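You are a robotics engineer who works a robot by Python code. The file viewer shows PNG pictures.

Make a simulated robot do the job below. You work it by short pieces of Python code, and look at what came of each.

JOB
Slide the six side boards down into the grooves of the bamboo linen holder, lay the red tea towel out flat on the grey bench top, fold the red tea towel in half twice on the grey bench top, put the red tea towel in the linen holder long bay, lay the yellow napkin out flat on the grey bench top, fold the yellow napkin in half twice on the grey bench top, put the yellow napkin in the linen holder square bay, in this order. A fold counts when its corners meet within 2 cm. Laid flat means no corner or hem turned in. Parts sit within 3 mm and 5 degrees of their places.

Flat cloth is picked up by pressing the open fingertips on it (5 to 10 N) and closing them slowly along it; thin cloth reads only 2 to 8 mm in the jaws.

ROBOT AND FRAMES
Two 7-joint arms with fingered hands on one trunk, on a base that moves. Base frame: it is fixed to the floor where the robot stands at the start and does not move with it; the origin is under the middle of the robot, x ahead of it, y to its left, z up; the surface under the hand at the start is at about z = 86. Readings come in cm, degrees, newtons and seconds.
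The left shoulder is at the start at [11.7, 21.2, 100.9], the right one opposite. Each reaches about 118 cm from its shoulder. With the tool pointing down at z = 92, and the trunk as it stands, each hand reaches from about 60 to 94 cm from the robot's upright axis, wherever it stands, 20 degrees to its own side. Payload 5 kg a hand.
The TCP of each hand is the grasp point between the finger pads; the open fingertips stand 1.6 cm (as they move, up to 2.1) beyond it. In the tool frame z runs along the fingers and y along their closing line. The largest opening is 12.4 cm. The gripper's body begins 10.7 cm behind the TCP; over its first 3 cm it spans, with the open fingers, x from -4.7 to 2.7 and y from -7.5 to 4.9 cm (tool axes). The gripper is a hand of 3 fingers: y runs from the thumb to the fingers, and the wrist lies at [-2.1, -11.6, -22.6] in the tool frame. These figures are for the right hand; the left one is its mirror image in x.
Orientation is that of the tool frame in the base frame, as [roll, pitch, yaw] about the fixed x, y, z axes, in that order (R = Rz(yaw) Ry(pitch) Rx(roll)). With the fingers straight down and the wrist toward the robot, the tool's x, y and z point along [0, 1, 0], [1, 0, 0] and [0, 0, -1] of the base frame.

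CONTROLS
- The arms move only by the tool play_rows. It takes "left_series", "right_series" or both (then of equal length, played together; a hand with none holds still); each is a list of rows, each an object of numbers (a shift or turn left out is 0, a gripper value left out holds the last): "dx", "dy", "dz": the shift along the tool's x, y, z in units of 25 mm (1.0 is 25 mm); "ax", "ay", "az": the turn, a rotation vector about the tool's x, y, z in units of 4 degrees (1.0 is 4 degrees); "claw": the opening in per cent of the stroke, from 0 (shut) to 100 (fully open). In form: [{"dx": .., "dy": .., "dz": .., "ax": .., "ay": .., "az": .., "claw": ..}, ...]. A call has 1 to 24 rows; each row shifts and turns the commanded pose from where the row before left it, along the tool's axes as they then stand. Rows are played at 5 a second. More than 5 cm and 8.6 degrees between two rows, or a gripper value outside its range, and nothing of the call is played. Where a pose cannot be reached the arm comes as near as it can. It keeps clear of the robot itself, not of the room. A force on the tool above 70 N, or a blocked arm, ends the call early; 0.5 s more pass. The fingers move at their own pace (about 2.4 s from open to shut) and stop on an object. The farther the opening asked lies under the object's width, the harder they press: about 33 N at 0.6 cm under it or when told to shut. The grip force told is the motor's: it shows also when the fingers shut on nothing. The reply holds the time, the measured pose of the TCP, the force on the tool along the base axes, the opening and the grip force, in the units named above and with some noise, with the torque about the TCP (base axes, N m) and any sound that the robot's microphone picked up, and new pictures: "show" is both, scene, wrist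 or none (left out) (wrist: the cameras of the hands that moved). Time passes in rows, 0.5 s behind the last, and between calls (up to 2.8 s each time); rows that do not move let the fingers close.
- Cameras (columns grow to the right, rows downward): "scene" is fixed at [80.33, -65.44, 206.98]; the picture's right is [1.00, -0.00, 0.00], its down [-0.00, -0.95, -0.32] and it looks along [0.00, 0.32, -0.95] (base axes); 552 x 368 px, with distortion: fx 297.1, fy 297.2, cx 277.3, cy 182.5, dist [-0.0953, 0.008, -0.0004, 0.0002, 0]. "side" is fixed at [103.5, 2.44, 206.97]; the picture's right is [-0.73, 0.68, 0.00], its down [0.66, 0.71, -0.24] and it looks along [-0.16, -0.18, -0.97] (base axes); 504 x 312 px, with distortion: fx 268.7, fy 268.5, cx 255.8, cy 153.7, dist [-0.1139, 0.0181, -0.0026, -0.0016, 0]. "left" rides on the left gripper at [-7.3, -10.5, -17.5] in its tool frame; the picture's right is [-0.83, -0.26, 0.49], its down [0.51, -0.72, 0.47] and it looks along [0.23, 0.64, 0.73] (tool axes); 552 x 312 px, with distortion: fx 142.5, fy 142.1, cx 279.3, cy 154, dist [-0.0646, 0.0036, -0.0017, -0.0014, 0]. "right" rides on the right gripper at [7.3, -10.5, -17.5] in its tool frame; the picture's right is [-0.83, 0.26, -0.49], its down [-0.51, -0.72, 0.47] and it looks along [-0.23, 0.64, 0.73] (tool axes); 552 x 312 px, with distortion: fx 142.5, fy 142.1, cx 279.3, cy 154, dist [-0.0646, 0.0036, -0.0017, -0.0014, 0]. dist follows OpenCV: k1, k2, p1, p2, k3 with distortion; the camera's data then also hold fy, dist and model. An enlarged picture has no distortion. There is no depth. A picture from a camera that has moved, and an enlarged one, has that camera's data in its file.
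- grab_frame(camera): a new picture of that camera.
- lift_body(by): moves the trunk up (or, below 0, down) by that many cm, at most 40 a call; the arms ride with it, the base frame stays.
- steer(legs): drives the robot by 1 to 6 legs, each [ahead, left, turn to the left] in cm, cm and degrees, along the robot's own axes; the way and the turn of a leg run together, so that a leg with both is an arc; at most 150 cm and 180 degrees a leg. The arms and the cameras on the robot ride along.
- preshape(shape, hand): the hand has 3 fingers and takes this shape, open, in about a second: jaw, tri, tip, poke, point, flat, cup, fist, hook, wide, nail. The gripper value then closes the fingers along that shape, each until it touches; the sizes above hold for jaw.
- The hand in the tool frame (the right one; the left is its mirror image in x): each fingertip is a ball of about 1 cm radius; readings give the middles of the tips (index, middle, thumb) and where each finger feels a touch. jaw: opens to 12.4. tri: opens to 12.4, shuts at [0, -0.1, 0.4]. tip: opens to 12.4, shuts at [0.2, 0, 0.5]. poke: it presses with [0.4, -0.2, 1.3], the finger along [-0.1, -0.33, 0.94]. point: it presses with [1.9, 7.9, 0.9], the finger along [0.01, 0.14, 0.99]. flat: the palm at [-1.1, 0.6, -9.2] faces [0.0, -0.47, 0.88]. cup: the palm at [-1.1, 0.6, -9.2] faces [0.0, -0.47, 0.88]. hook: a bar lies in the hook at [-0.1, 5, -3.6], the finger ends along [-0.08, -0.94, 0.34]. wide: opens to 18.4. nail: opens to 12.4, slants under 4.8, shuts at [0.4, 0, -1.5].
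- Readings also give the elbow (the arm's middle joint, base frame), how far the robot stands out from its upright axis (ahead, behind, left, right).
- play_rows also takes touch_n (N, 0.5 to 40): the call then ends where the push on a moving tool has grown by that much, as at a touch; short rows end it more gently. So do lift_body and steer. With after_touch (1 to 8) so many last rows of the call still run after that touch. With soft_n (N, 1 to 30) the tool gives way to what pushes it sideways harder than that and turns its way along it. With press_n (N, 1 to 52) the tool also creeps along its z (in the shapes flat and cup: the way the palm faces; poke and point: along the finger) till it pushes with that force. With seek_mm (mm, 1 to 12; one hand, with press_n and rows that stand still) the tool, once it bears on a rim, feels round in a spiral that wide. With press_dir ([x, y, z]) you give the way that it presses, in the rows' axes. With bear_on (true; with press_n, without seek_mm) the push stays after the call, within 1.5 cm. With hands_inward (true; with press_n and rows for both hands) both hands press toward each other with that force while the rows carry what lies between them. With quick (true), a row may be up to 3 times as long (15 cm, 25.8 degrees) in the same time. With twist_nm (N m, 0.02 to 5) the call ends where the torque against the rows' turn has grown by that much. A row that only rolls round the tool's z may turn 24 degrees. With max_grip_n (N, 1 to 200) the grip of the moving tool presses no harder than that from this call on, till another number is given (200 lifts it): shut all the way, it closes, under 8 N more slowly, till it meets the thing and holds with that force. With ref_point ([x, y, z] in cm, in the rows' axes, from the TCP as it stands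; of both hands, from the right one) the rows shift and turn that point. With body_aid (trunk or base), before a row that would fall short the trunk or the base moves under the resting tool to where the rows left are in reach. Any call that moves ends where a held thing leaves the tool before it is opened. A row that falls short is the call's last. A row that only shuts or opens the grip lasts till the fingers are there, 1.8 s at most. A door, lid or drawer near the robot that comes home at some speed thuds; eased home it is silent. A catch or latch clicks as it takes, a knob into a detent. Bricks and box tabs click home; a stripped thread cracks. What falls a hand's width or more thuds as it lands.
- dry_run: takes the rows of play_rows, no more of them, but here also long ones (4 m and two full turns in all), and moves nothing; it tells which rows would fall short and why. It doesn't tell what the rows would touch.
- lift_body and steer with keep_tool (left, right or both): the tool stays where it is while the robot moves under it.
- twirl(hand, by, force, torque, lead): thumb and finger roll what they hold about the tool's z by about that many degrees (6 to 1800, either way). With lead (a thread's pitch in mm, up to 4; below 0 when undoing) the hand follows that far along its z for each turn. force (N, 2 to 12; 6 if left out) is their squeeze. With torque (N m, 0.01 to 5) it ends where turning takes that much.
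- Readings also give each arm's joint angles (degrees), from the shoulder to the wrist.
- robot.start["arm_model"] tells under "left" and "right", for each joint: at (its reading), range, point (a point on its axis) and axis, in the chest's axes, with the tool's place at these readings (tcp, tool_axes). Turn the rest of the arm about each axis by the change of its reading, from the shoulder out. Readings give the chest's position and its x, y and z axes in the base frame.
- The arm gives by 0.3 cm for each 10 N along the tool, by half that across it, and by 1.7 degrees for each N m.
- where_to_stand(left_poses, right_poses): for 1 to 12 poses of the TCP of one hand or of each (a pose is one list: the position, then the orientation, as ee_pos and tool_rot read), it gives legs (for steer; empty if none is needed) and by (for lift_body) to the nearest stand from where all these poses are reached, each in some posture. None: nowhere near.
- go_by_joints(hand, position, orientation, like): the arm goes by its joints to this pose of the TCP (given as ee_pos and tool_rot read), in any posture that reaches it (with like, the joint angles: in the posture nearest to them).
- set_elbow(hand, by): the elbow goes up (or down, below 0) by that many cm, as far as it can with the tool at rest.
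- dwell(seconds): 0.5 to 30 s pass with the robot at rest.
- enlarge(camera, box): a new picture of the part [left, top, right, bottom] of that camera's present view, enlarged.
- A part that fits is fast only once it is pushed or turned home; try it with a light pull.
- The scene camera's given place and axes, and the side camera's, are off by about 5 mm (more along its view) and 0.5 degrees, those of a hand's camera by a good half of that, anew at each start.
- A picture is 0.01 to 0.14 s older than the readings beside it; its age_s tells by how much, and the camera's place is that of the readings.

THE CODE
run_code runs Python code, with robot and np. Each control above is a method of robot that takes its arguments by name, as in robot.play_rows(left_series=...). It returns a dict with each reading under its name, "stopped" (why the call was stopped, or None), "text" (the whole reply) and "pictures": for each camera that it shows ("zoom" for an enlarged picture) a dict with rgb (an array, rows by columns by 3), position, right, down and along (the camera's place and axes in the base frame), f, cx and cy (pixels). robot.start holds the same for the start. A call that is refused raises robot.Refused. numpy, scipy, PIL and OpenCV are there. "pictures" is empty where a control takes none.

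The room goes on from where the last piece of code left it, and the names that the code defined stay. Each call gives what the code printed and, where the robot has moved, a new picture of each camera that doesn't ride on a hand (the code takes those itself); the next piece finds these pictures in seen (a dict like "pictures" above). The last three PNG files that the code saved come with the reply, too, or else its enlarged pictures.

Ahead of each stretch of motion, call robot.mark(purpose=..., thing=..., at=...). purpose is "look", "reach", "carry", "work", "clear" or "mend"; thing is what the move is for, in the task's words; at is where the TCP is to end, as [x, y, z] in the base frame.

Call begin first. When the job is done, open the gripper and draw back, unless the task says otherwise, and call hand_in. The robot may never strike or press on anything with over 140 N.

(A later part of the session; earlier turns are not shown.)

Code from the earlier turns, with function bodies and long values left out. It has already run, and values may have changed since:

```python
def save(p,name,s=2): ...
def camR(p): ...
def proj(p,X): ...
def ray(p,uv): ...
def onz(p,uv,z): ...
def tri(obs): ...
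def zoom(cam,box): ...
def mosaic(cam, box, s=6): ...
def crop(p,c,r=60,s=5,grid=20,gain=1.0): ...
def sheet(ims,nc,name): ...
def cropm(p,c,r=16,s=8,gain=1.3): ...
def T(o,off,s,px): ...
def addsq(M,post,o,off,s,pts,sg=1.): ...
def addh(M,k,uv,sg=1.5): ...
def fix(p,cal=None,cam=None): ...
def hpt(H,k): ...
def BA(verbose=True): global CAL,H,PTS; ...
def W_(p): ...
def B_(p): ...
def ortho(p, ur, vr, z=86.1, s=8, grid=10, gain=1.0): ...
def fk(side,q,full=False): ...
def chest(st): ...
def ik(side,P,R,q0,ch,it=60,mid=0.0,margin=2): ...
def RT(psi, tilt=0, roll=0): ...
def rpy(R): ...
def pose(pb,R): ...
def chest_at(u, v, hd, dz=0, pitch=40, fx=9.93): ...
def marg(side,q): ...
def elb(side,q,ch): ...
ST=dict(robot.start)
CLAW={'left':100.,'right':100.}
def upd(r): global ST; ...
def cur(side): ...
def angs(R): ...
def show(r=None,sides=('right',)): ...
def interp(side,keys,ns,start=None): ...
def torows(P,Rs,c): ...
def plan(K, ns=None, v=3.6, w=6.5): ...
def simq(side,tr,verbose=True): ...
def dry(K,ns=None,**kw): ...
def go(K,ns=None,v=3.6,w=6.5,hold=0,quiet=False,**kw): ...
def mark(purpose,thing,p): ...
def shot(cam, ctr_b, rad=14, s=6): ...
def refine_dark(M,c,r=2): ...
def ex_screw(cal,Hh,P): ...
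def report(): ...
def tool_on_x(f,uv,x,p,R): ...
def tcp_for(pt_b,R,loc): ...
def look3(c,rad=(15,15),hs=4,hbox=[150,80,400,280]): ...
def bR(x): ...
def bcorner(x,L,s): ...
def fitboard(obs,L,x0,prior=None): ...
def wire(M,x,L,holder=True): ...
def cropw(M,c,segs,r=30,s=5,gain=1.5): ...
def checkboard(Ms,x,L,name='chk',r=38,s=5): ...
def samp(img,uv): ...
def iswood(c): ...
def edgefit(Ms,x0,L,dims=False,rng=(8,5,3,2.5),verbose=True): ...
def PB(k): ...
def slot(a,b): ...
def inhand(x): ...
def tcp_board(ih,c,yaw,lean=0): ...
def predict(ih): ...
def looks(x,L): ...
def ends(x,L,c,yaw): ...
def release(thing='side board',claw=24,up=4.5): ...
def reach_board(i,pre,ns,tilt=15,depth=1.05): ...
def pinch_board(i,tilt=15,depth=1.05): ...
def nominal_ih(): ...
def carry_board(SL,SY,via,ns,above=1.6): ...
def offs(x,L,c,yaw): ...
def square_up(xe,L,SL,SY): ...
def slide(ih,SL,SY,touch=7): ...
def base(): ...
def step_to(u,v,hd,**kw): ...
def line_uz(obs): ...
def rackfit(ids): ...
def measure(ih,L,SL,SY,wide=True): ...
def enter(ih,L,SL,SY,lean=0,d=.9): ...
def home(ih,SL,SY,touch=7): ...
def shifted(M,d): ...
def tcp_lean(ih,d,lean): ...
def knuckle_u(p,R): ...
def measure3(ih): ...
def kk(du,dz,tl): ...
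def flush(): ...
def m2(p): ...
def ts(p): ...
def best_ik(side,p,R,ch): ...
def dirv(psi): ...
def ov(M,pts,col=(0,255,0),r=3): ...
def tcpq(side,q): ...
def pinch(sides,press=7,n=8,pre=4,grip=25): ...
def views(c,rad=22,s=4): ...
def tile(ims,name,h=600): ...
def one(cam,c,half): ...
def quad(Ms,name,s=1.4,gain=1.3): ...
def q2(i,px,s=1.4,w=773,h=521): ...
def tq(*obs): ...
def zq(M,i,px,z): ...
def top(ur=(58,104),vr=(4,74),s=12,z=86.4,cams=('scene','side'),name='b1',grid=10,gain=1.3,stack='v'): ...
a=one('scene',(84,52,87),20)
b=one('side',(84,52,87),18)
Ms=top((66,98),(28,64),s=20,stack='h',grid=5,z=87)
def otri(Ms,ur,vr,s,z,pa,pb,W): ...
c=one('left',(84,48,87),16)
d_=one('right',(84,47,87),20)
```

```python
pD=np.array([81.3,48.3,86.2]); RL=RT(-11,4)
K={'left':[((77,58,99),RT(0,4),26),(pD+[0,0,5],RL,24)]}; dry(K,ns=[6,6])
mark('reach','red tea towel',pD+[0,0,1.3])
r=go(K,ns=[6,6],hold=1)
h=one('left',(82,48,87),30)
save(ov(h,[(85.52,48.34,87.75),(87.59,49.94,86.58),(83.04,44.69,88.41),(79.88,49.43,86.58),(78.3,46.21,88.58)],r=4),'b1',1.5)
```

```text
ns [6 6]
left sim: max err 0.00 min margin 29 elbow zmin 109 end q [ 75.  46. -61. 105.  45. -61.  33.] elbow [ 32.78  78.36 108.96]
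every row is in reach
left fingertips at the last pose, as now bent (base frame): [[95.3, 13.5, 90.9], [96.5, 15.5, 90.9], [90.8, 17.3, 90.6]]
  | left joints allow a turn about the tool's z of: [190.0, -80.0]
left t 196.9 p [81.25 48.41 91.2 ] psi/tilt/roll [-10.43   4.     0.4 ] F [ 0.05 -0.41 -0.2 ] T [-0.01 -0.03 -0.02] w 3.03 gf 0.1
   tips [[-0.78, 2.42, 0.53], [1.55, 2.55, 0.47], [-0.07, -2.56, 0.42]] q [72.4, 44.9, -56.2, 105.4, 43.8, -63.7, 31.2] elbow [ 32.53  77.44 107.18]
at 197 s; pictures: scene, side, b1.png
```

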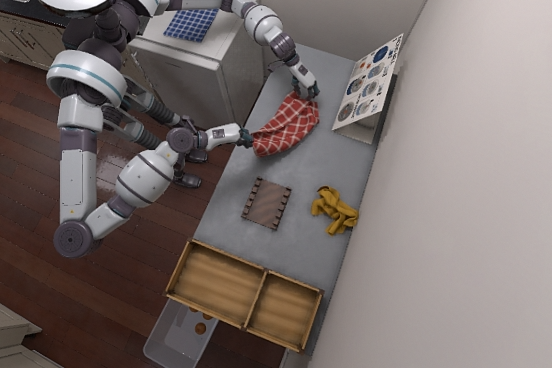

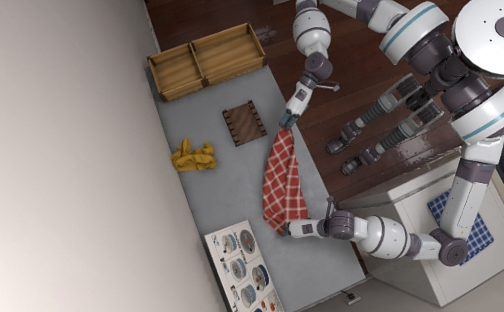

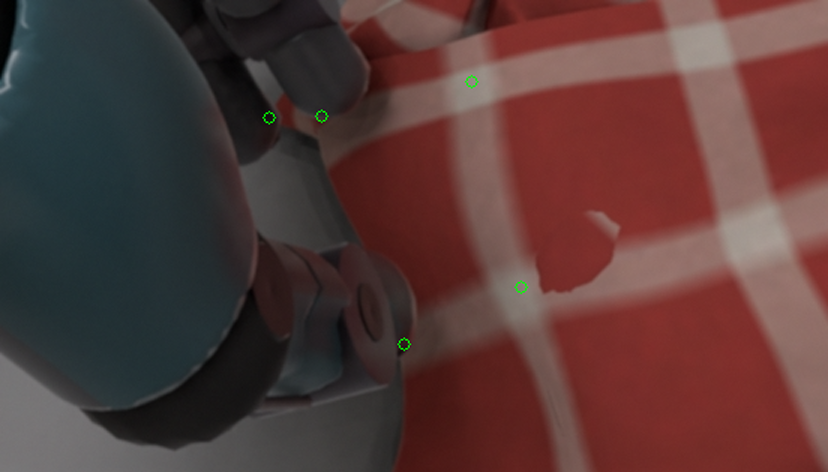

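```python
r=go({'left':[(pD+[0,0,2.6],RL),(pD+[0,0,.9],RL)]},ns=[3,5],touch_n=3)
r=pinch(('left',),press=6,pre=2)
h=one('left',(82,48,87),30)
p,R=cur('left'); mark('work','red tea towel',(72,57,122))
r=go({'left':[(p+[-.5,.3,3],R),(p+[-3.5,1.5,10],R)]},ns=[3,4])
h2=one('left',p+[-3,0,6],55); s1=one('scene',p+[0,-3,4],26); s2=one('side',p+[0,-3,4],24)
quad([h,h2,s1,s2],'b1',1.2,1.4)
```

```text
STOPPED: stopped in row 7 (left hand): the force on the tool changed by as much as was asked; the commanded pose now lies on the row's line, as far along as the tool got
  | left joints allow a turn about the tool's z of: [190.0, -80.0]
  | stopped in row 7 (left hand): the force on the tool changed by as much as was asked; the commanded pose now lies on the row's line, as far along as the tool got
left t 199.1 p [81.32 48.15 87.96] psi/tilt/roll [-10.87   3.6   -0.4 ] F [-0.16  0.69  0.7 ] T [-0.    0.01 -0.02] w 2.99 gf 0.1
   tips [[-0.76, 2.49, 0.51], [1.55, 2.55, 0.47], [-0.07, -2.56, 0.42]] q [70.1, 44.2, -56.5, 103.5, 43.0, -60.8, 30.2] elbow [ 31.89  77.35 106.03]
  | left joints allow a turn about the tool's z of: [190.0, -140.0]
left t 202.9 p [81.46 48.16 87.67] psi/tilt/roll [-11.36   4.1   -0.5 ] F [-2.27 -0.24  7.5 ] T [-0.05 -0.02  0.  ] w 0.45 gf 24.5
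   tips [[-0.93, 1.07, 0.35], [1.44, 1.0, 0.37], [0.06, -0.63, 0.16]] q [69.8, 44.1, -56.5, 103.0, 43.1, -60.0, 29.5] elbow [ 31.92  76.84 105.69]
  | left joints allow a turn about the tool's z of: [200.0, -130.0]
left t 204.8 p [77.92 49.54 97.42] psi/tilt/roll [-11.37   3.9   -0.5 ] F [0.29 0.65 0.2 ] T [0.03 0.01 0.01] w 0.24 gf 24.9
   tips [[-0.79, 1.12, 0.55], [1.55, 0.9, 0.29], [0.1, -0.65, 0.19]] q [73.9, 49.3, -53.1, 111.8, 49.5, -67.8, 30.9] elbow [ 30.74  79.92 109.71]
tile 663 447 scale 1.2
at 205 s; pictures: scene, side, b1.png
```

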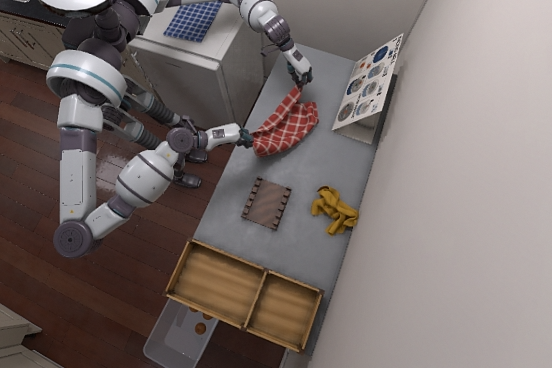

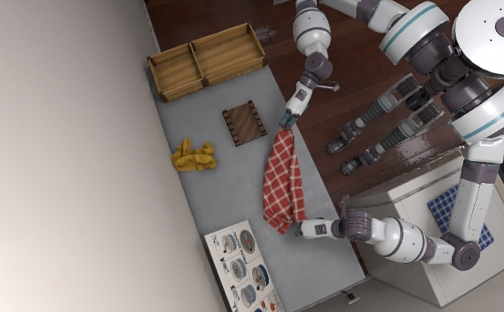

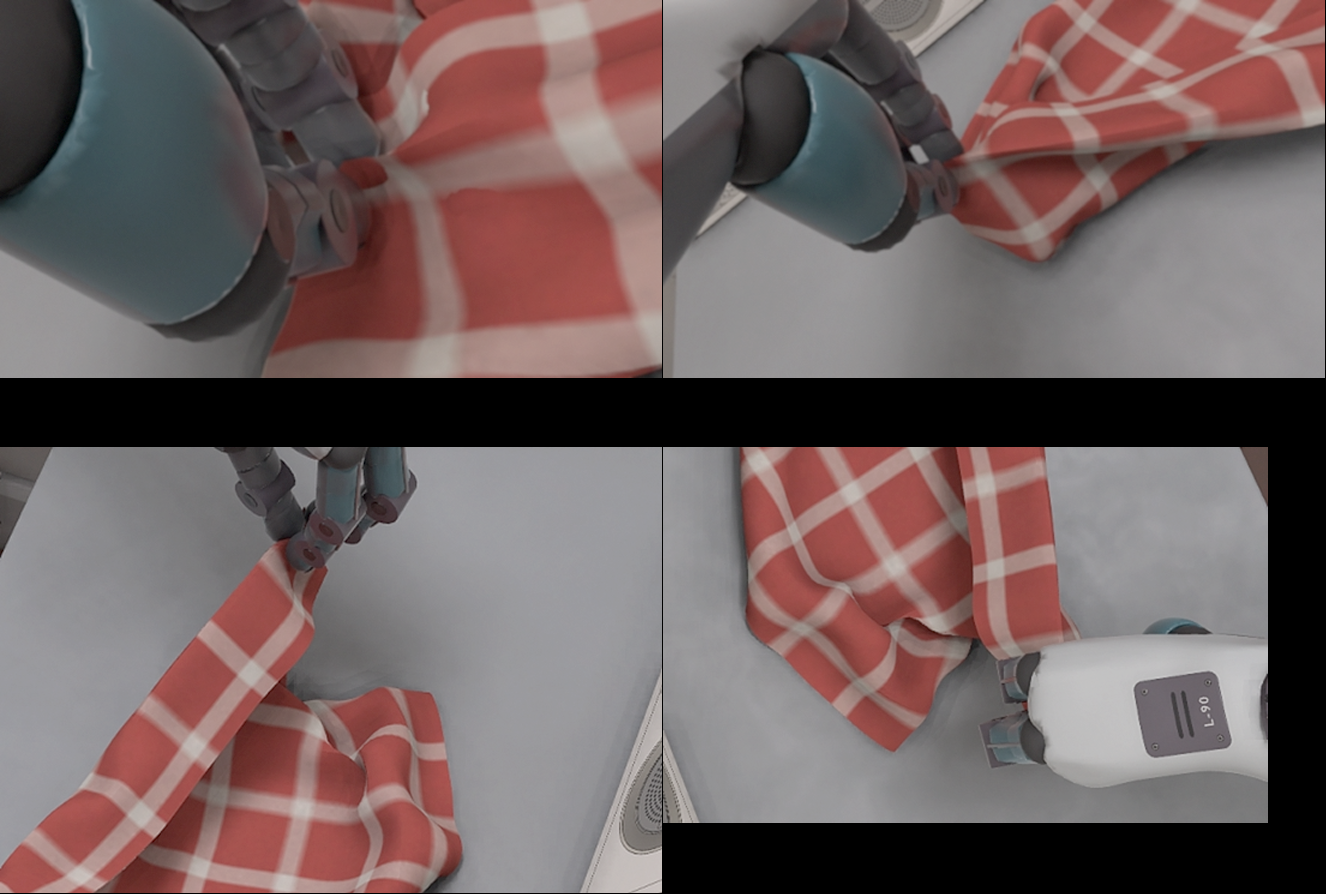

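```python
K={'right':[((78,11.5,114),RT(26,20)),((92,12.5,124),RT(20,20))],'left':[((80,54,112),RT(-10,10)),((92,57,124),RT(-8,20))]}
dry(K,ns=[8,12]); mark('work','red tea towel',(92,35,124))
r=go(K,ns=[8,12],hold=4)
r=upd(robot.dwell(seconds=1.5)); print(B_(ST['left_force']),B_(ST['right_force']),[ST.get(s+'_mean force') for s in('left','right')])
a=one('scene',(92,35,108),62); b=one('side',(92,35,108),62); c=one('left',(92,35,108),130); d_=one('right',(92,35,108),130)
quad([a,b,c,d_],'b1',1.3,1.3)
```

```text
ns [ 8 12]
right sim: max err 1.09 min margin 2 elbow zmin 116 end q [ 95.  53. -52. 111.  50. -73.  42.] elbow [ 55.72 -30.66 121.99]
left sim: max err 0.00 min margin 31 elbow zmin 110 end q [ 98.  46. -54.  94.  59. -63.  24.] elbow [ 37.99  79.5  122.3 ]
every row is in reach
left fingertips at the last pose, as now bent (base frame): [[107.0, 18.6, 123.8], [107.9, 20.9, 123.9], [105.9, 20.3, 123.5]]
right fingertips at the last pose, as now bent (base frame): [[91.4, -20.7, 123.9], [90.7, -23.0, 124.0], [90.2, -21.6, 123.9]]
  | left joints allow a turn about the tool's z of: [180.0, -160.0]
  | right joints allow a turn about the tool's z of: [130.0, -210.0]
right t 210.1 p [ 91.94  12.63 123.8 ] psi/tilt/roll [20.1 20.3  0. ] F [ 0.25  0.74 -0.3 ] T [0.04 0.01 0.1 ] w 0.15 gf 24.9
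   tips [[0.81, 0.96, 0.38], [-1.5, 0.46, 0.13], [-0.03, -0.07, 0.08]] q [88.1, 49.0, -41.4, 111.5, 46.8, -78.2, 37.7] elbow [ 56.41 -28.16 117.47]
left t 210.1 p [ 92.04  57.04 123.72] psi/tilt/roll [-8.07 20.    0.21] F [ 1.09 -0.33  0.7 ] T [0.01 0.   0.02] w 0.24 gf 25.1
   tips [[-0.79, 1.12, 0.55], [1.55, 0.9, 0.29], [0.1, -0.65, 0.19]] q [92.9, 42.9, -44.9, 94.4, 55.7, -67.7, 20.3] elbow [ 39.28  77.84 118.71]
[0.84 0.33 0.4 ] [ 0.55 -0.32 -0.1 ] [[-0.14, -0.12, -0.29], [-0.16, 0.26, -0.13]]
tile 718 484 scale 1.3
at 212 s; pictures: scene, side, b1.png
```

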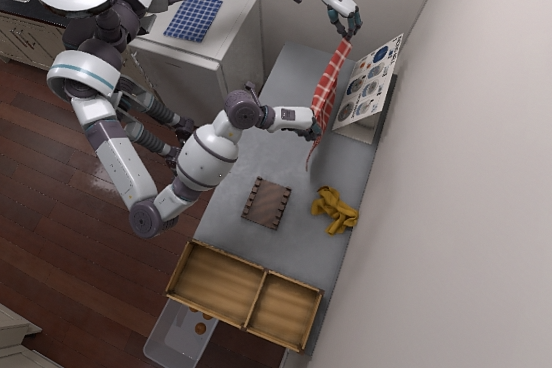

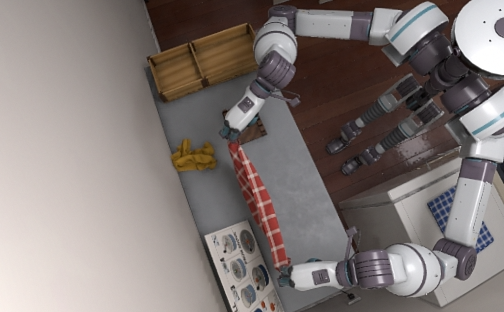

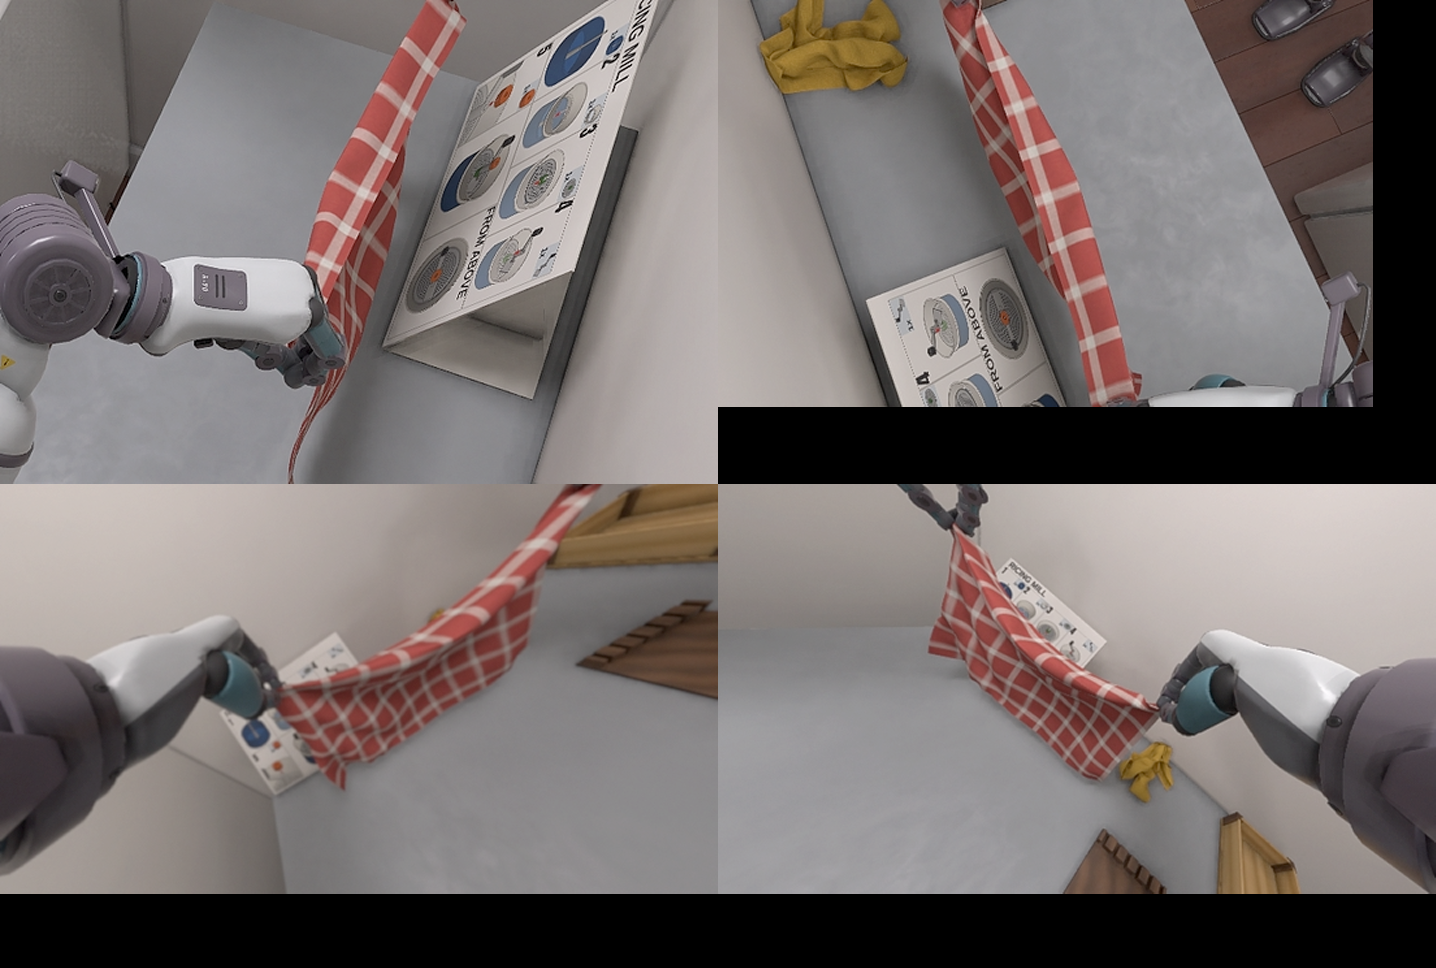

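```python
c2=mosaic('left',[215,120,470,260],3); d2=mosaic('right',[150,50,320,220],4)
tile([c2['rgb'],d2['rgb']],'b1',620); print(c2['rgb'].shape,d2['rgb'].shape)
def q3(i,px): return q2(i,px,1.3,718,484)
def tq3(*obs):
    X,e=tri([(fix(M),q3(i,px)) for M,i,px in obs]); return B_(X),np.round(e,2)
print('C',tq3((c,2,(345,790)),(d_,3,(930,657))))
```

```text
(521, 921, 3) (743, 749, 3)
C (array([88.88, 58.7 , 95.24]), array([0.15, 0.15]))
at 212 s; pictures: b1.png
```

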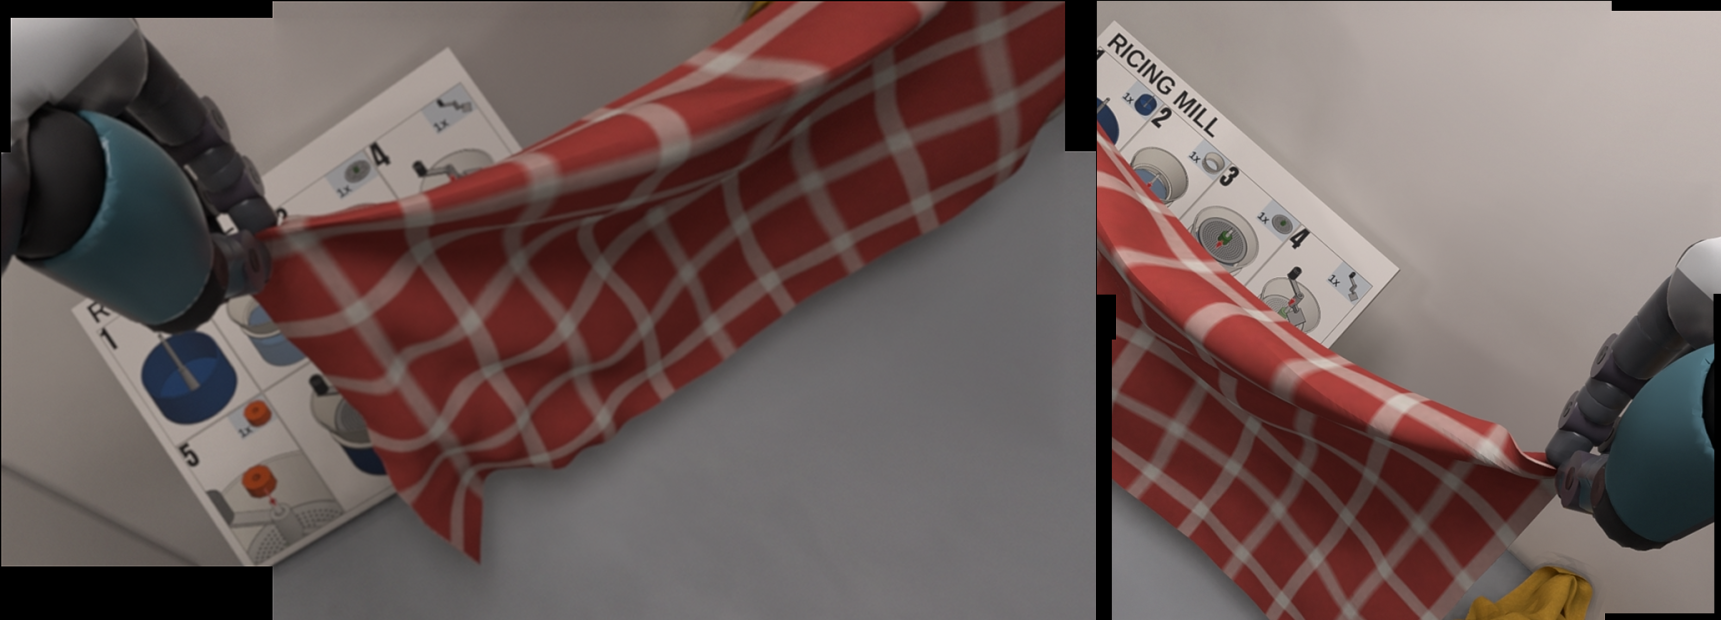

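```python
K={'right':[((100.5,11.5,120.5),RT(20,20))],'left':[((100.5,57.7,117.5),RT(-8,20))]}
K2={'right':[((93,11.5,114),RT(22,18)),((72,11.5,95),RT(28,10)),((65,11.5,88.4),RT(30,6))],
    'left':[((93.5,57.7,111),RT(-8,18)),((75,57.6,94.3),RT(-8,10)),((68.3,57.6,88.4),RT(-8,6))]}
mark('work','red tea towel',(65,11.5,88.4))
r=go(K,ns=[9],hold=3); print([ST.get(s+'_mean force') for s in('left','right')])
dry(K2,ns=[5,11,6])
```

```text
| left joints allow a turn about the tool's z of: [90.0, -150.0]
  | right joints allow a turn about the tool's z of: [140.0, -190.0]
right t 214.6 p [100.5   11.59 120.6 ] psi/tilt/roll [20.2 19.7  0. ] F [-1.07  0.55 -0.7 ] T [0.   0.02 0.03] w 0.15 gf 24.6
   tips [[0.81, 0.96, 0.38], [-1.5, 0.46, 0.13], [-0.03, -0.07, 0.08]] q [87.5, 45.1, -42.6, 98.2, 46.0, -70.7, 29.8] elbow [ 57.99 -25.58 116.51]
left t 214.6 p [100.34  57.64 117.75] psi/tilt/roll [-8.17 20.    0.21] F [-0.52 -0.31 -0.2 ] T [0.03 0.   0.  ] w 0.24 gf 25.2
   tips [[-0.79, 1.12, 0.55], [1.55, 0.9, 0.29], [0.1, -0.65, 0.19]] q [92.1, 35.7, -47.4, 79.8, 53.7, -59.6, 13.4] elbow [ 43.41  73.91 117.37]
[[0.25, -0.11, -0.25], [0.29, 0.11, 0.12]]
ns [ 5 11  6]
right sim: max err 0.00 min margin 7 elbow zmin 111 end q [ 55.  66. -58. 137.  26. -62.  55.] elbow [ 40.8  -39.52 111.24]
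left sim: max err 0.00 min margin 25 elbow zmin 111 end q [ 59.  65. -53. 119.  42. -52.  37.] elbow [ 17.36  85.12 111.95]
every row is in reach
left fingertips at the last pose, as now bent (base frame): [[85.2, 27.6, 87.9], [86.1, 29.8, 88.1], [84.1, 29.2, 88.0]]
right fingertips at the last pose, as now bent (base frame): [[65.6, -11.8, 88.1], [65.3, -14.2, 88.3], [64.6, -12.9, 88.4]]
at 216 s; pictures: scene, side
```

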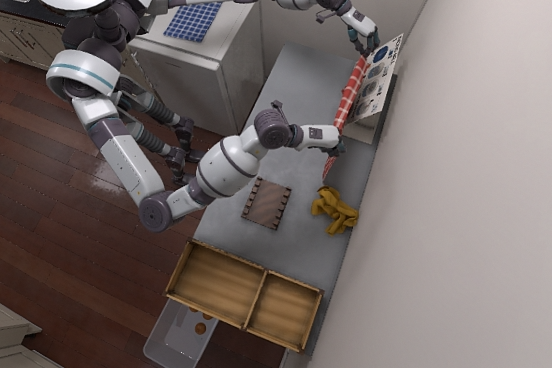

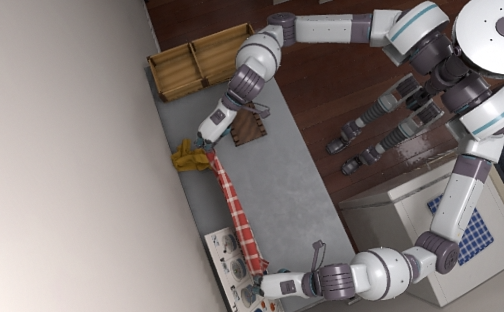

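```python
K2={'right':[((93,11.5,114),RT(22,18)),((73,11.5,95.5),RT(28,10)),((66,11.5,88.8),RT(30,6))],
    'left':[((93.5,57.7,111),RT(-8,18)),((76,57.6,94.8),RT(-8,10)),((69.3,57.6,88.8),RT(-8,6))]}
r=go(K2,ns=[5,12,6],hold=1)
Ms=top((58,104),(4,68),s=12,stack='h')
```

```text
| left joints allow a turn about the tool's z of: [210.0, -80.0]
  | right joints allow a turn about the tool's z of: [60.0, -240.0]
right t 220.6 p [65.87 11.6  88.8 ] psi/tilt/roll [29.68  6.3   0.2 ] F [ 0.04 -0.09 -0.9 ] T [ 0.05 -0.02  0.01] w 0.15 gf 24.5
   tips [[0.81, 0.96, 0.38], [-1.5, 0.46, 0.13], [-0.23, -0.06, 0.01]] q [49.8, 63.6, -50.2, 136.8, 27.4, -63.9, 51.1] elbow [ 39.62 -39.17 108.6 ]
left t 220.6 p [69.31 57.44 88.82] psi/tilt/roll [-7.68  6.   -0.2 ] F [0.5  0.09 0.4 ] T [-0.02 -0.03  0.03] w 0.24 gf 24.9
   tips [[-0.79, 1.12, 0.55], [1.55, 0.9, 0.29], [0.1, -0.65, 0.19]] q [58.4, 62.9, -49.8, 118.5, 42.8, -54.0, 35.2] elbow [ 18.28  84.63 110.19]
at 221 s; pictures: scene, side, b1.png
```

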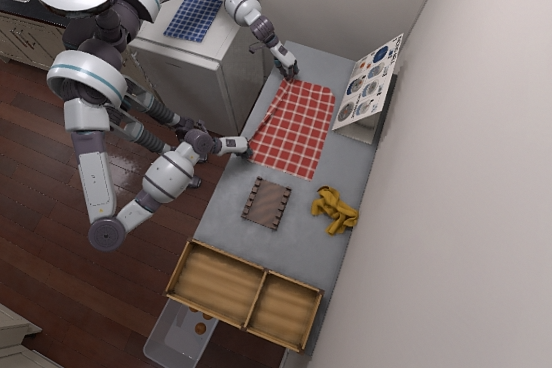

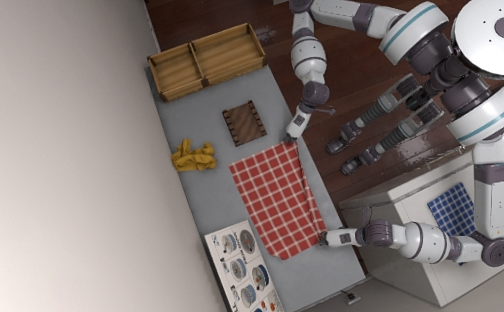

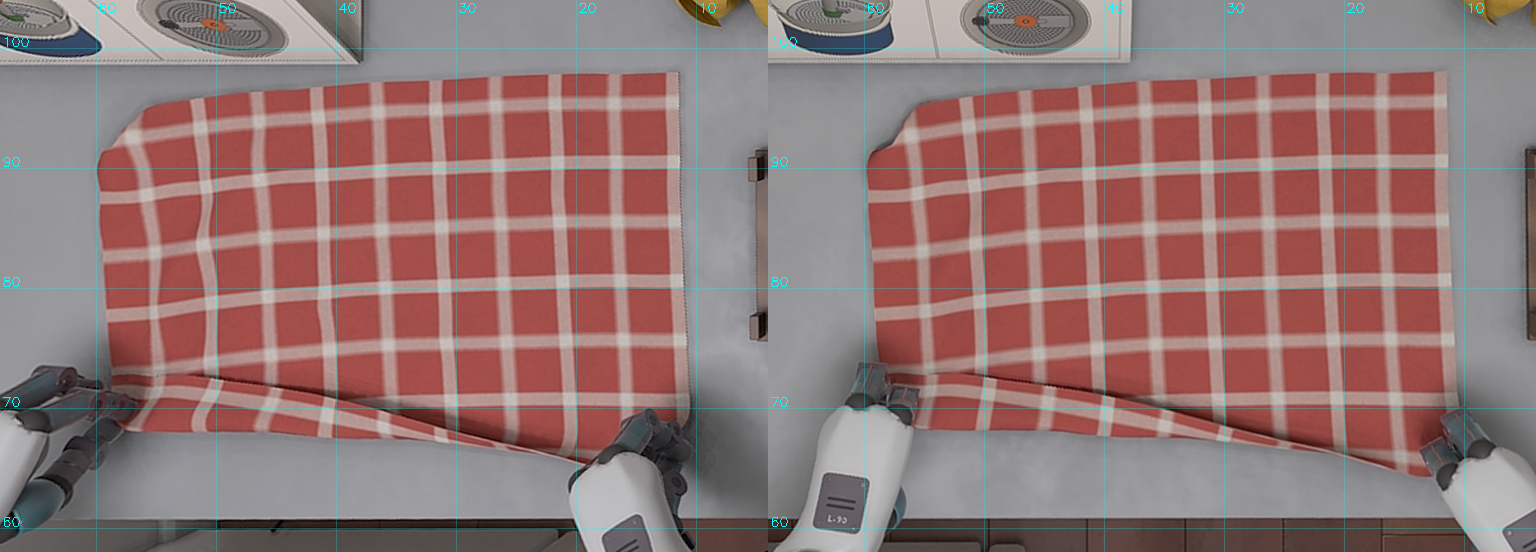

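```python
p,R=cur('left'); mark('clear','red tea towel',p+[0,0,4])
pr,Rr=cur('right')
r=go({'left':[(p+[0,0,-.3],R,30),(p+[1.5,0,3.5],R,32)],'right':[(pr+[-.6,-.2,-.9],Rr),(None,None)]},ns=[3,3],hold=1,quiet=True)
Ms=top((58,82),(30,66),s=20,stack='h',grid=5)
h=one('left',(68,52,87),40); save(h,'b2',1.2)
```

```text
at 223 s; pictures: scene, side, b1.png, b2.png
```

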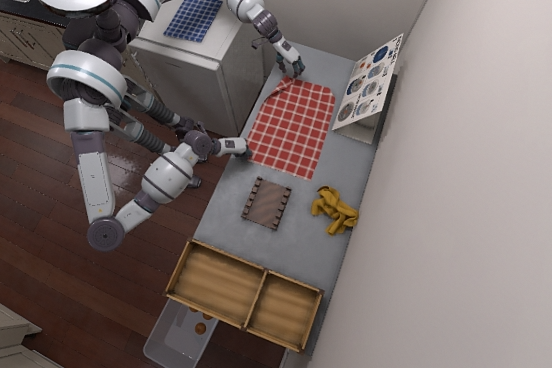

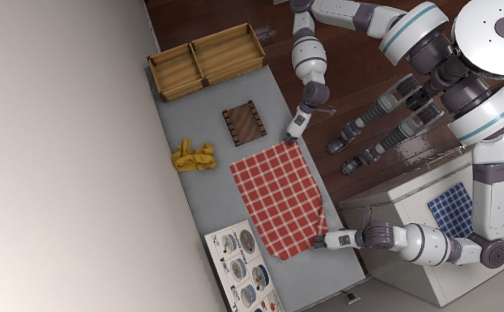

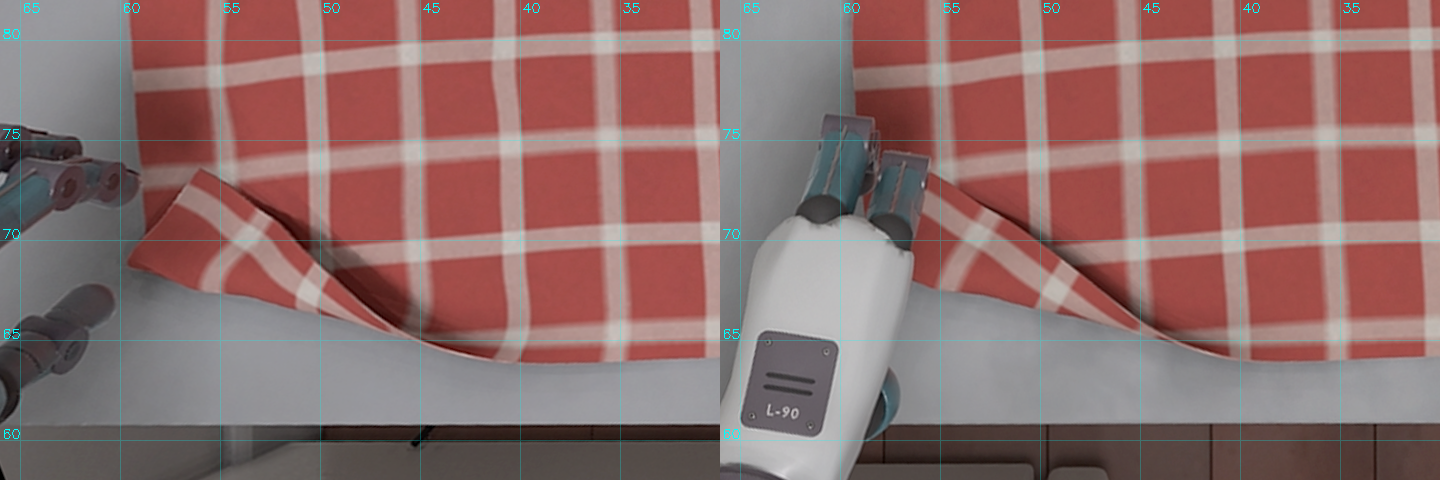

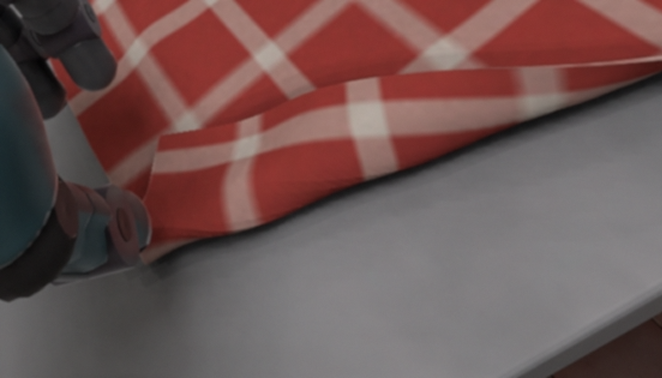

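```python
RL=RT(-14,0); y=dirv(-14)
f0=np.array([74.3,51.6,88.2]); f1=f0+y*-12.5
K={'left':[(f0-y*4.5+[0,0,2.5],RL,55),(f0-y*4.5,RL,55)]}
mark('work','red tea towel',f1-y*4.5)
dry({'left':K['left']+[(f1-y*4.5,RL)]})
r=go(K,ns=[4,3],quiet=True)
r=go({'left':[(f0-y*4.5-y*8,RL),(f1-y*4.5+[0,0,.5],RL),(f1-y*5+[0,0,6],RL)]},ns=[8,4,3])
Ms=top((58,82),(30,66),s=20,stack='h',grid=5)
```

```text
ns [3 2 4]
left sim: max err 0.00 min margin 14 elbow zmin 109 end q [ 55.  73. -53. 130.  47. -53.  35.] elbow [ 11.93  87.01 116.06]
every row is in reach
left fingertips at the last pose, as now bent (base frame): [[75.9, 28.7, 87.8], [77.4, 30.6, 87.8], [71.5, 32.8, 87.9]]
  | left joints allow a turn about the tool's z of: [210.0, -70.0]
left t 227.9 p [57.42 55.81 94.19] psi/tilt/roll [-14.2   0.2   0.3] F [-0.34 -0.24  0.6 ] T [ 0.   -0.01 -0.01] w 6.73 gf 0.1
   tips [[-0.8, 4.38, 0.43], [1.58, 4.45, 0.49], [0.05, -4.51, 0.44]] q [57.8, 75.5, -48.6, 133.5, 53.2, -57.2, 33.7] elbow [ 11.74  87.5  118.58]
at 228 s; pictures: scene, side, b1.png
```

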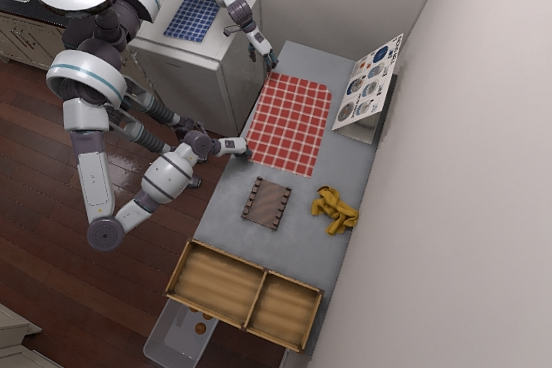

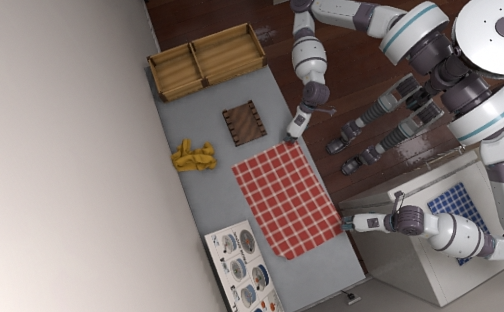

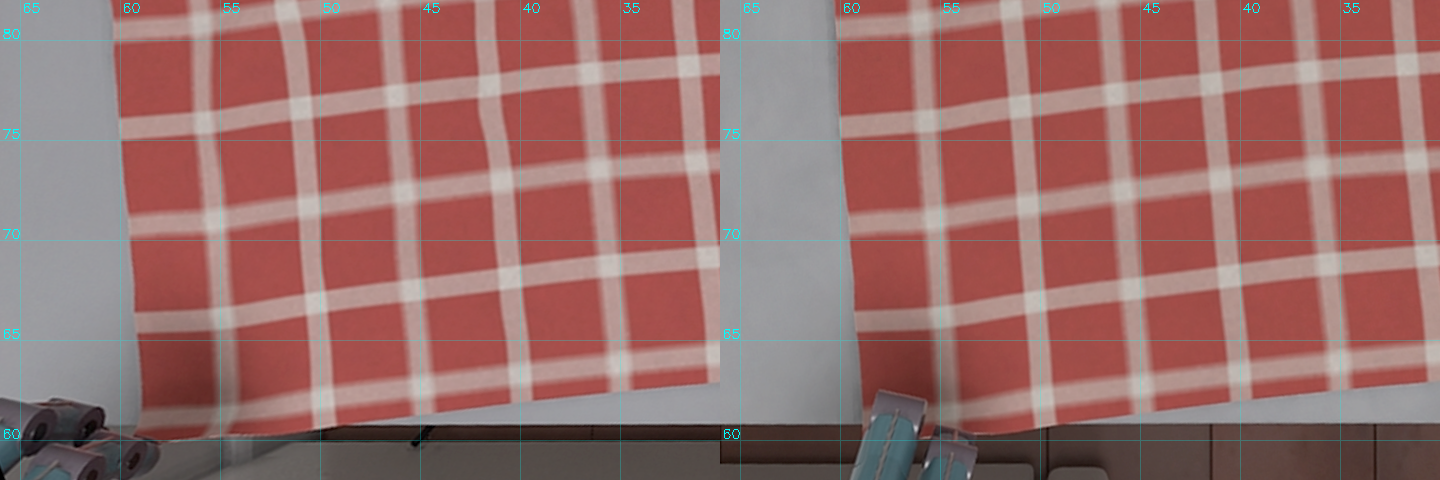

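```python
Ms=top((80,102),(44,68),s=26,stack='h',grid=2)
h=one('left',(92,58,87),22); d_=one('right',(92,58,87),16); quad([h,d_],'b2',1.1,1.4)
```

```text
tile 608 410 scale 1.1
at 228 s; pictures: b1.png, b2.png
```

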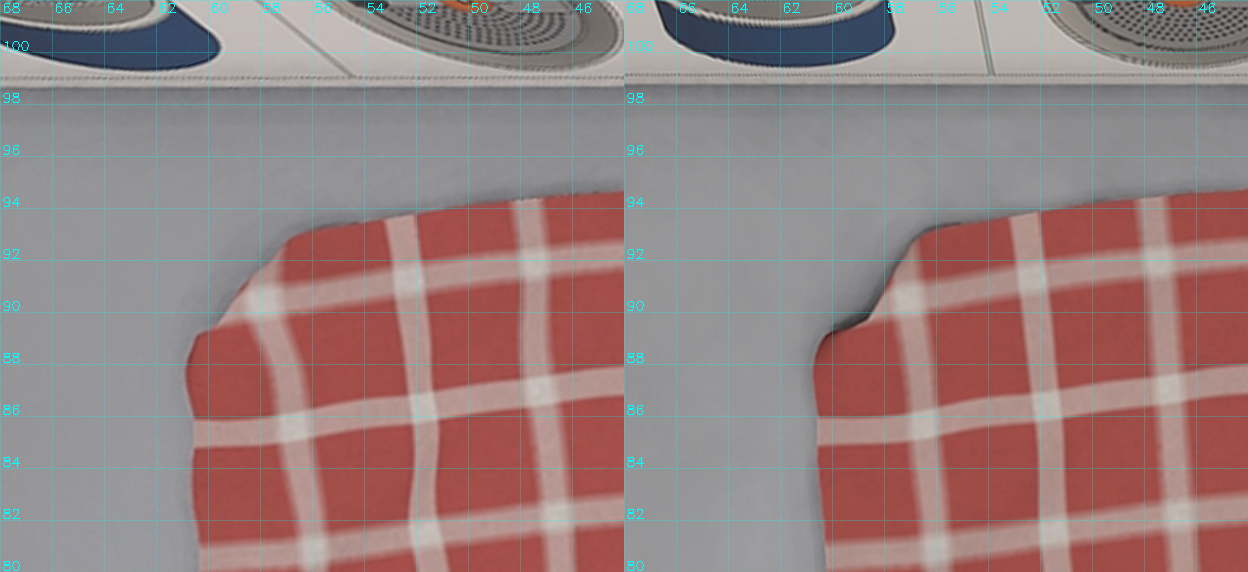

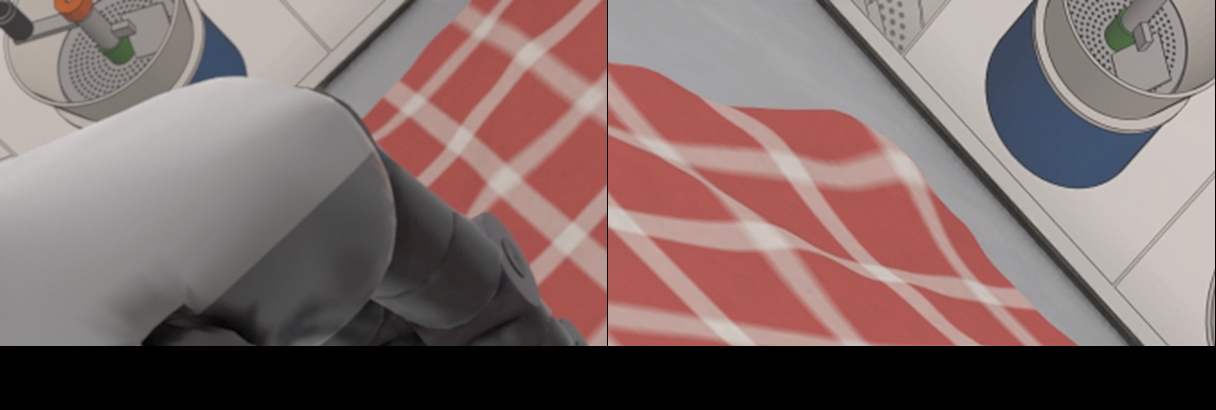

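```python
def touchdown(T_,touch=3):
    # T_: {side:(xy,R)} from about 3.5 cm above the bench
    return go({s:[((p[0],p[1],88.7),R),((p[0],p[1],87.2),R)] for s,(p,R) in T_.items()},ns=[2,4],touch_n=touch,quiet=True)
pC=np.array([87.0,54.9]); RL=RT(-45,2)
K={'left':[((74,57,96),RT(-30,2),35),((pC[0],pC[1],90.5),RL,24)]}
mark('reach','red tea towel',(pC[0],pC[1],87.6)); dry(K)
go(K,ns=[6,6],quiet=True); r=touchdown({'left':(pC,RL)}); show(r,('left',))
r=pinch(('left',),press=6,pre=2,n=6)
mark('work','red tea towel',(90.2,53,87.8))
r=go({'left':[((87.6,54.2,91),RL),((90.8,52.3,94.8),RL)]},ns=[3,5],hold=1)
Ms=top((80,102),(44,68),s=20,stack='h',grid=0,z=89)
h=one('left',(93,56,91),50); d_=one('right',(92,56,90),18); quad([h,d_],'b2',1.1,1.4)
```

```text
ns [5 4]
left sim: max err 0.00 min margin 10 elbow zmin 109 end q [ 79.  41. -54.  80.  82. -62. -31.] elbow [ 36.92  75.88 109.31]
every row is in reach
left fingertips at the last pose, as now bent (base frame): [[102.0, 15.6, 90.0], [104.1, 16.6, 90.0], [99.0, 24.0, 89.8]]
STOPPED: stopped in row 6 (left hand): the force on the tool changed by as much as was asked; the commanded pose now lies on the row's line, as far along as the tool got
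  | left joints allow a turn about the tool's z of: [130.0, -200.0]
  | stopped in row 6 (left hand): the force on the tool changed by as much as was asked; the commanded pose now lies on the row's line, as far along as the tool got
left t 232.7 p [86.76 54.98 87.82] psi/tilt/roll [-44.9   1.7  -0.1] F [ 0.8  -0.12  1.  ] T [0.06 0.04 0.04] w 2.87 gf 0.1
   tips [[-0.81, 2.37, 0.45], [1.43, 2.5, 0.51], [0.0, -2.44, 0.38]] q [76.2, 39.8, -52.9, 78.6, 80.7, -61.4, -32.3] elbow [ 36.43  74.86 107.67]
STOPPED: stopped in row 4 (left hand): the held thing left the tool; the commanded pose is now the measured one
  | left joints allow a turn about the tool's z of: [130.0, -200.0]
  | stopped in row 4 (left hand): the held thing left the tool; the commanded pose is now the measured one
left t 234.4 p [86.83 54.82 87.65] psi/tilt/roll [-45.    1.9  -0.1] F [-0.09 -0.04  4.7 ] T [-0.03 -0.01 -0.02] w 1.79 gf 0.1
   tips [[-0.85, 1.84, 0.54], [1.5, 1.89, 0.32], [-0.1, -1.76, 0.24]] q [76.0, 39.7, -52.8, 78.3, 80.7, -61.2, -32.5] elbow [ 36.37  74.9  107.52]
  | left joints allow a turn about the tool's z of: [90.0, -210.0]
left t 236.4 p [90.85 52.42 94.52] psi/tilt/roll [-45.09   1.7   -0.2 ] F [-0.2   0.24  0.3 ] T [ 0.   -0.01  0.02] w 2.18 gf 0.1
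   tips [[-0.92, 2.07, 0.53], [1.5, 1.89, 0.32], [0.05, -2.06, 0.27]] q [82.5, 35.2, -52.4, 74.9, 79.9, -66.4, -29.9] elbow [ 41.16  72.67 110.45]
tile 608 410 scale 1.1
at 236 s; pictures: scene, side, b1.png, b2.png
```

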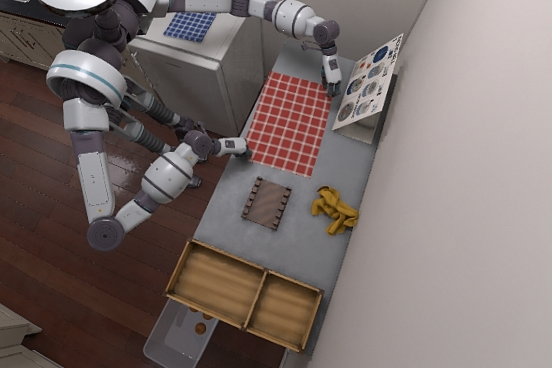

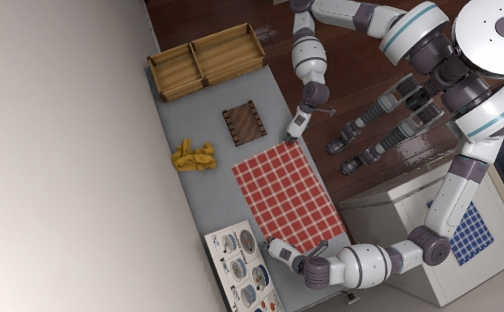

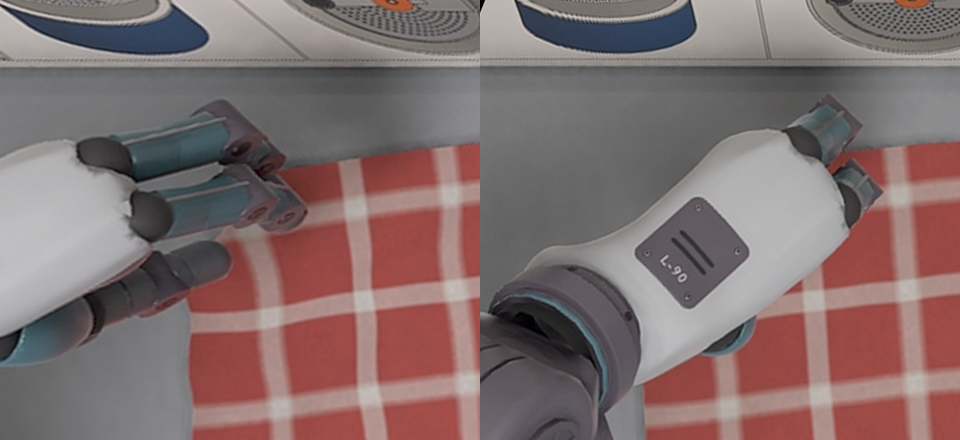

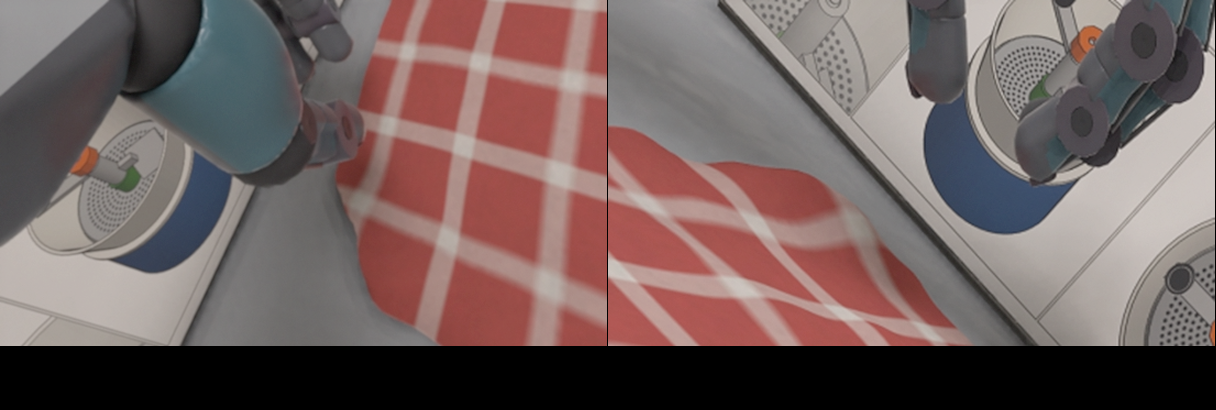

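```python
def pinch(sides,press=7,n=6,pre=2,grip=25):
    for att in range(4):
        rows={s+'_series':[{'dx':0.}]*pre+[{'claw':float(c)} for c in np.linspace(CLAW[s],0,n+1)[1:]]+[{'dx':0.}]*2 for s in sides}
        r=upd(robot.play_rows(**rows,press_n=press,max_grip_n=grip))
        done=all(ST[s+'_finger_force']>.6*grip for s in sides)
        if r['stopped']: print('stop:',r['stopped'][:70],[ST[s+'_grip_width'] for s in sides])
        if done and not r['stopped']: break
        for s in sides: CLAW[s]=max(0,ST[s+'_grip_width']/12.4*100-2) if ST[s+'_finger_force']<3 else 0.
        pre=0; n=max(2,int(max(CLAW[s] for s in sides)/4))
    for s in sides: CLAW[s]=0.
    show(None,sides); return done
CLAW['left']=17.; mark('mend','red tea towel',(pC[0],pC[1],87.6))
go({'left':[((pC[0],pC[1],90.3),RL,26)]},ns=[4],quiet=True); r=touchdown({'left':(pC,RL)})
if pinch(('left',),press=7):
    mark('work','red tea towel',(90.2,53,87.8))
    r=go({'left':[((87.6,54.2,91),RL),((90.8,52.3,94.8),RL)]},ns=[3,5],hold=1)
Ms=top((80,102),(44,68),s=20,stack='h',grid=0,z=89)
h=one('left',(93,56,91),50); d_=one('right',(92,56,90),18); quad([h,d_],'b2',1.1,1.4)
```

```text
stop: stopped in row 7 (left hand): the held thing left the tool; the comman [0.61]
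left t 243.7 p [87.11 54.69 87.47] psi/tilt/roll [-45.    2.6  -0.1] F [-0.39  0.17  7.1 ] T [-0.08 -0.02 -0.02] w 0.22 gf 25.2
   tips [[-0.9, 0.9, 0.39], [1.47, 0.56, 0.18], [0.01, -0.03, 0.11]] q [75.4, 39.1, -51.9, 78.0, 80.5, -60.9, -32.9] elbow [ 36.57  74.69 107.01]
STOPPED: stopped in row 3 (left hand): the held thing left the tool; the commanded pose is now the measured one
  | left joints allow a turn about the tool's z of: [130.0, -130.0]
  | stopped in row 3 (left hand): the held thing left the tool; the commanded pose is now the measured one
left t 244.7 p [87.52 54.43 88.46] psi/tilt/roll [-44.99   2.5   -0.2 ] F [ 1.18 -0.83  0.6 ] T [-0.02  0.02 -0.01] w 0.0 gf 17.0
   tips [[-0.87, 0.85, 0.65], [1.63, 0.68, 0.57], [0.05, -0.7, 0.37]] q [76.1, 39.0, -51.7, 78.3, 80.2, -61.9, -32.1] elbow [ 36.84  74.73 107.58]
tile 608 410 scale 1.1
at 245 s; pictures: scene, side, b1.png, b2.png
```

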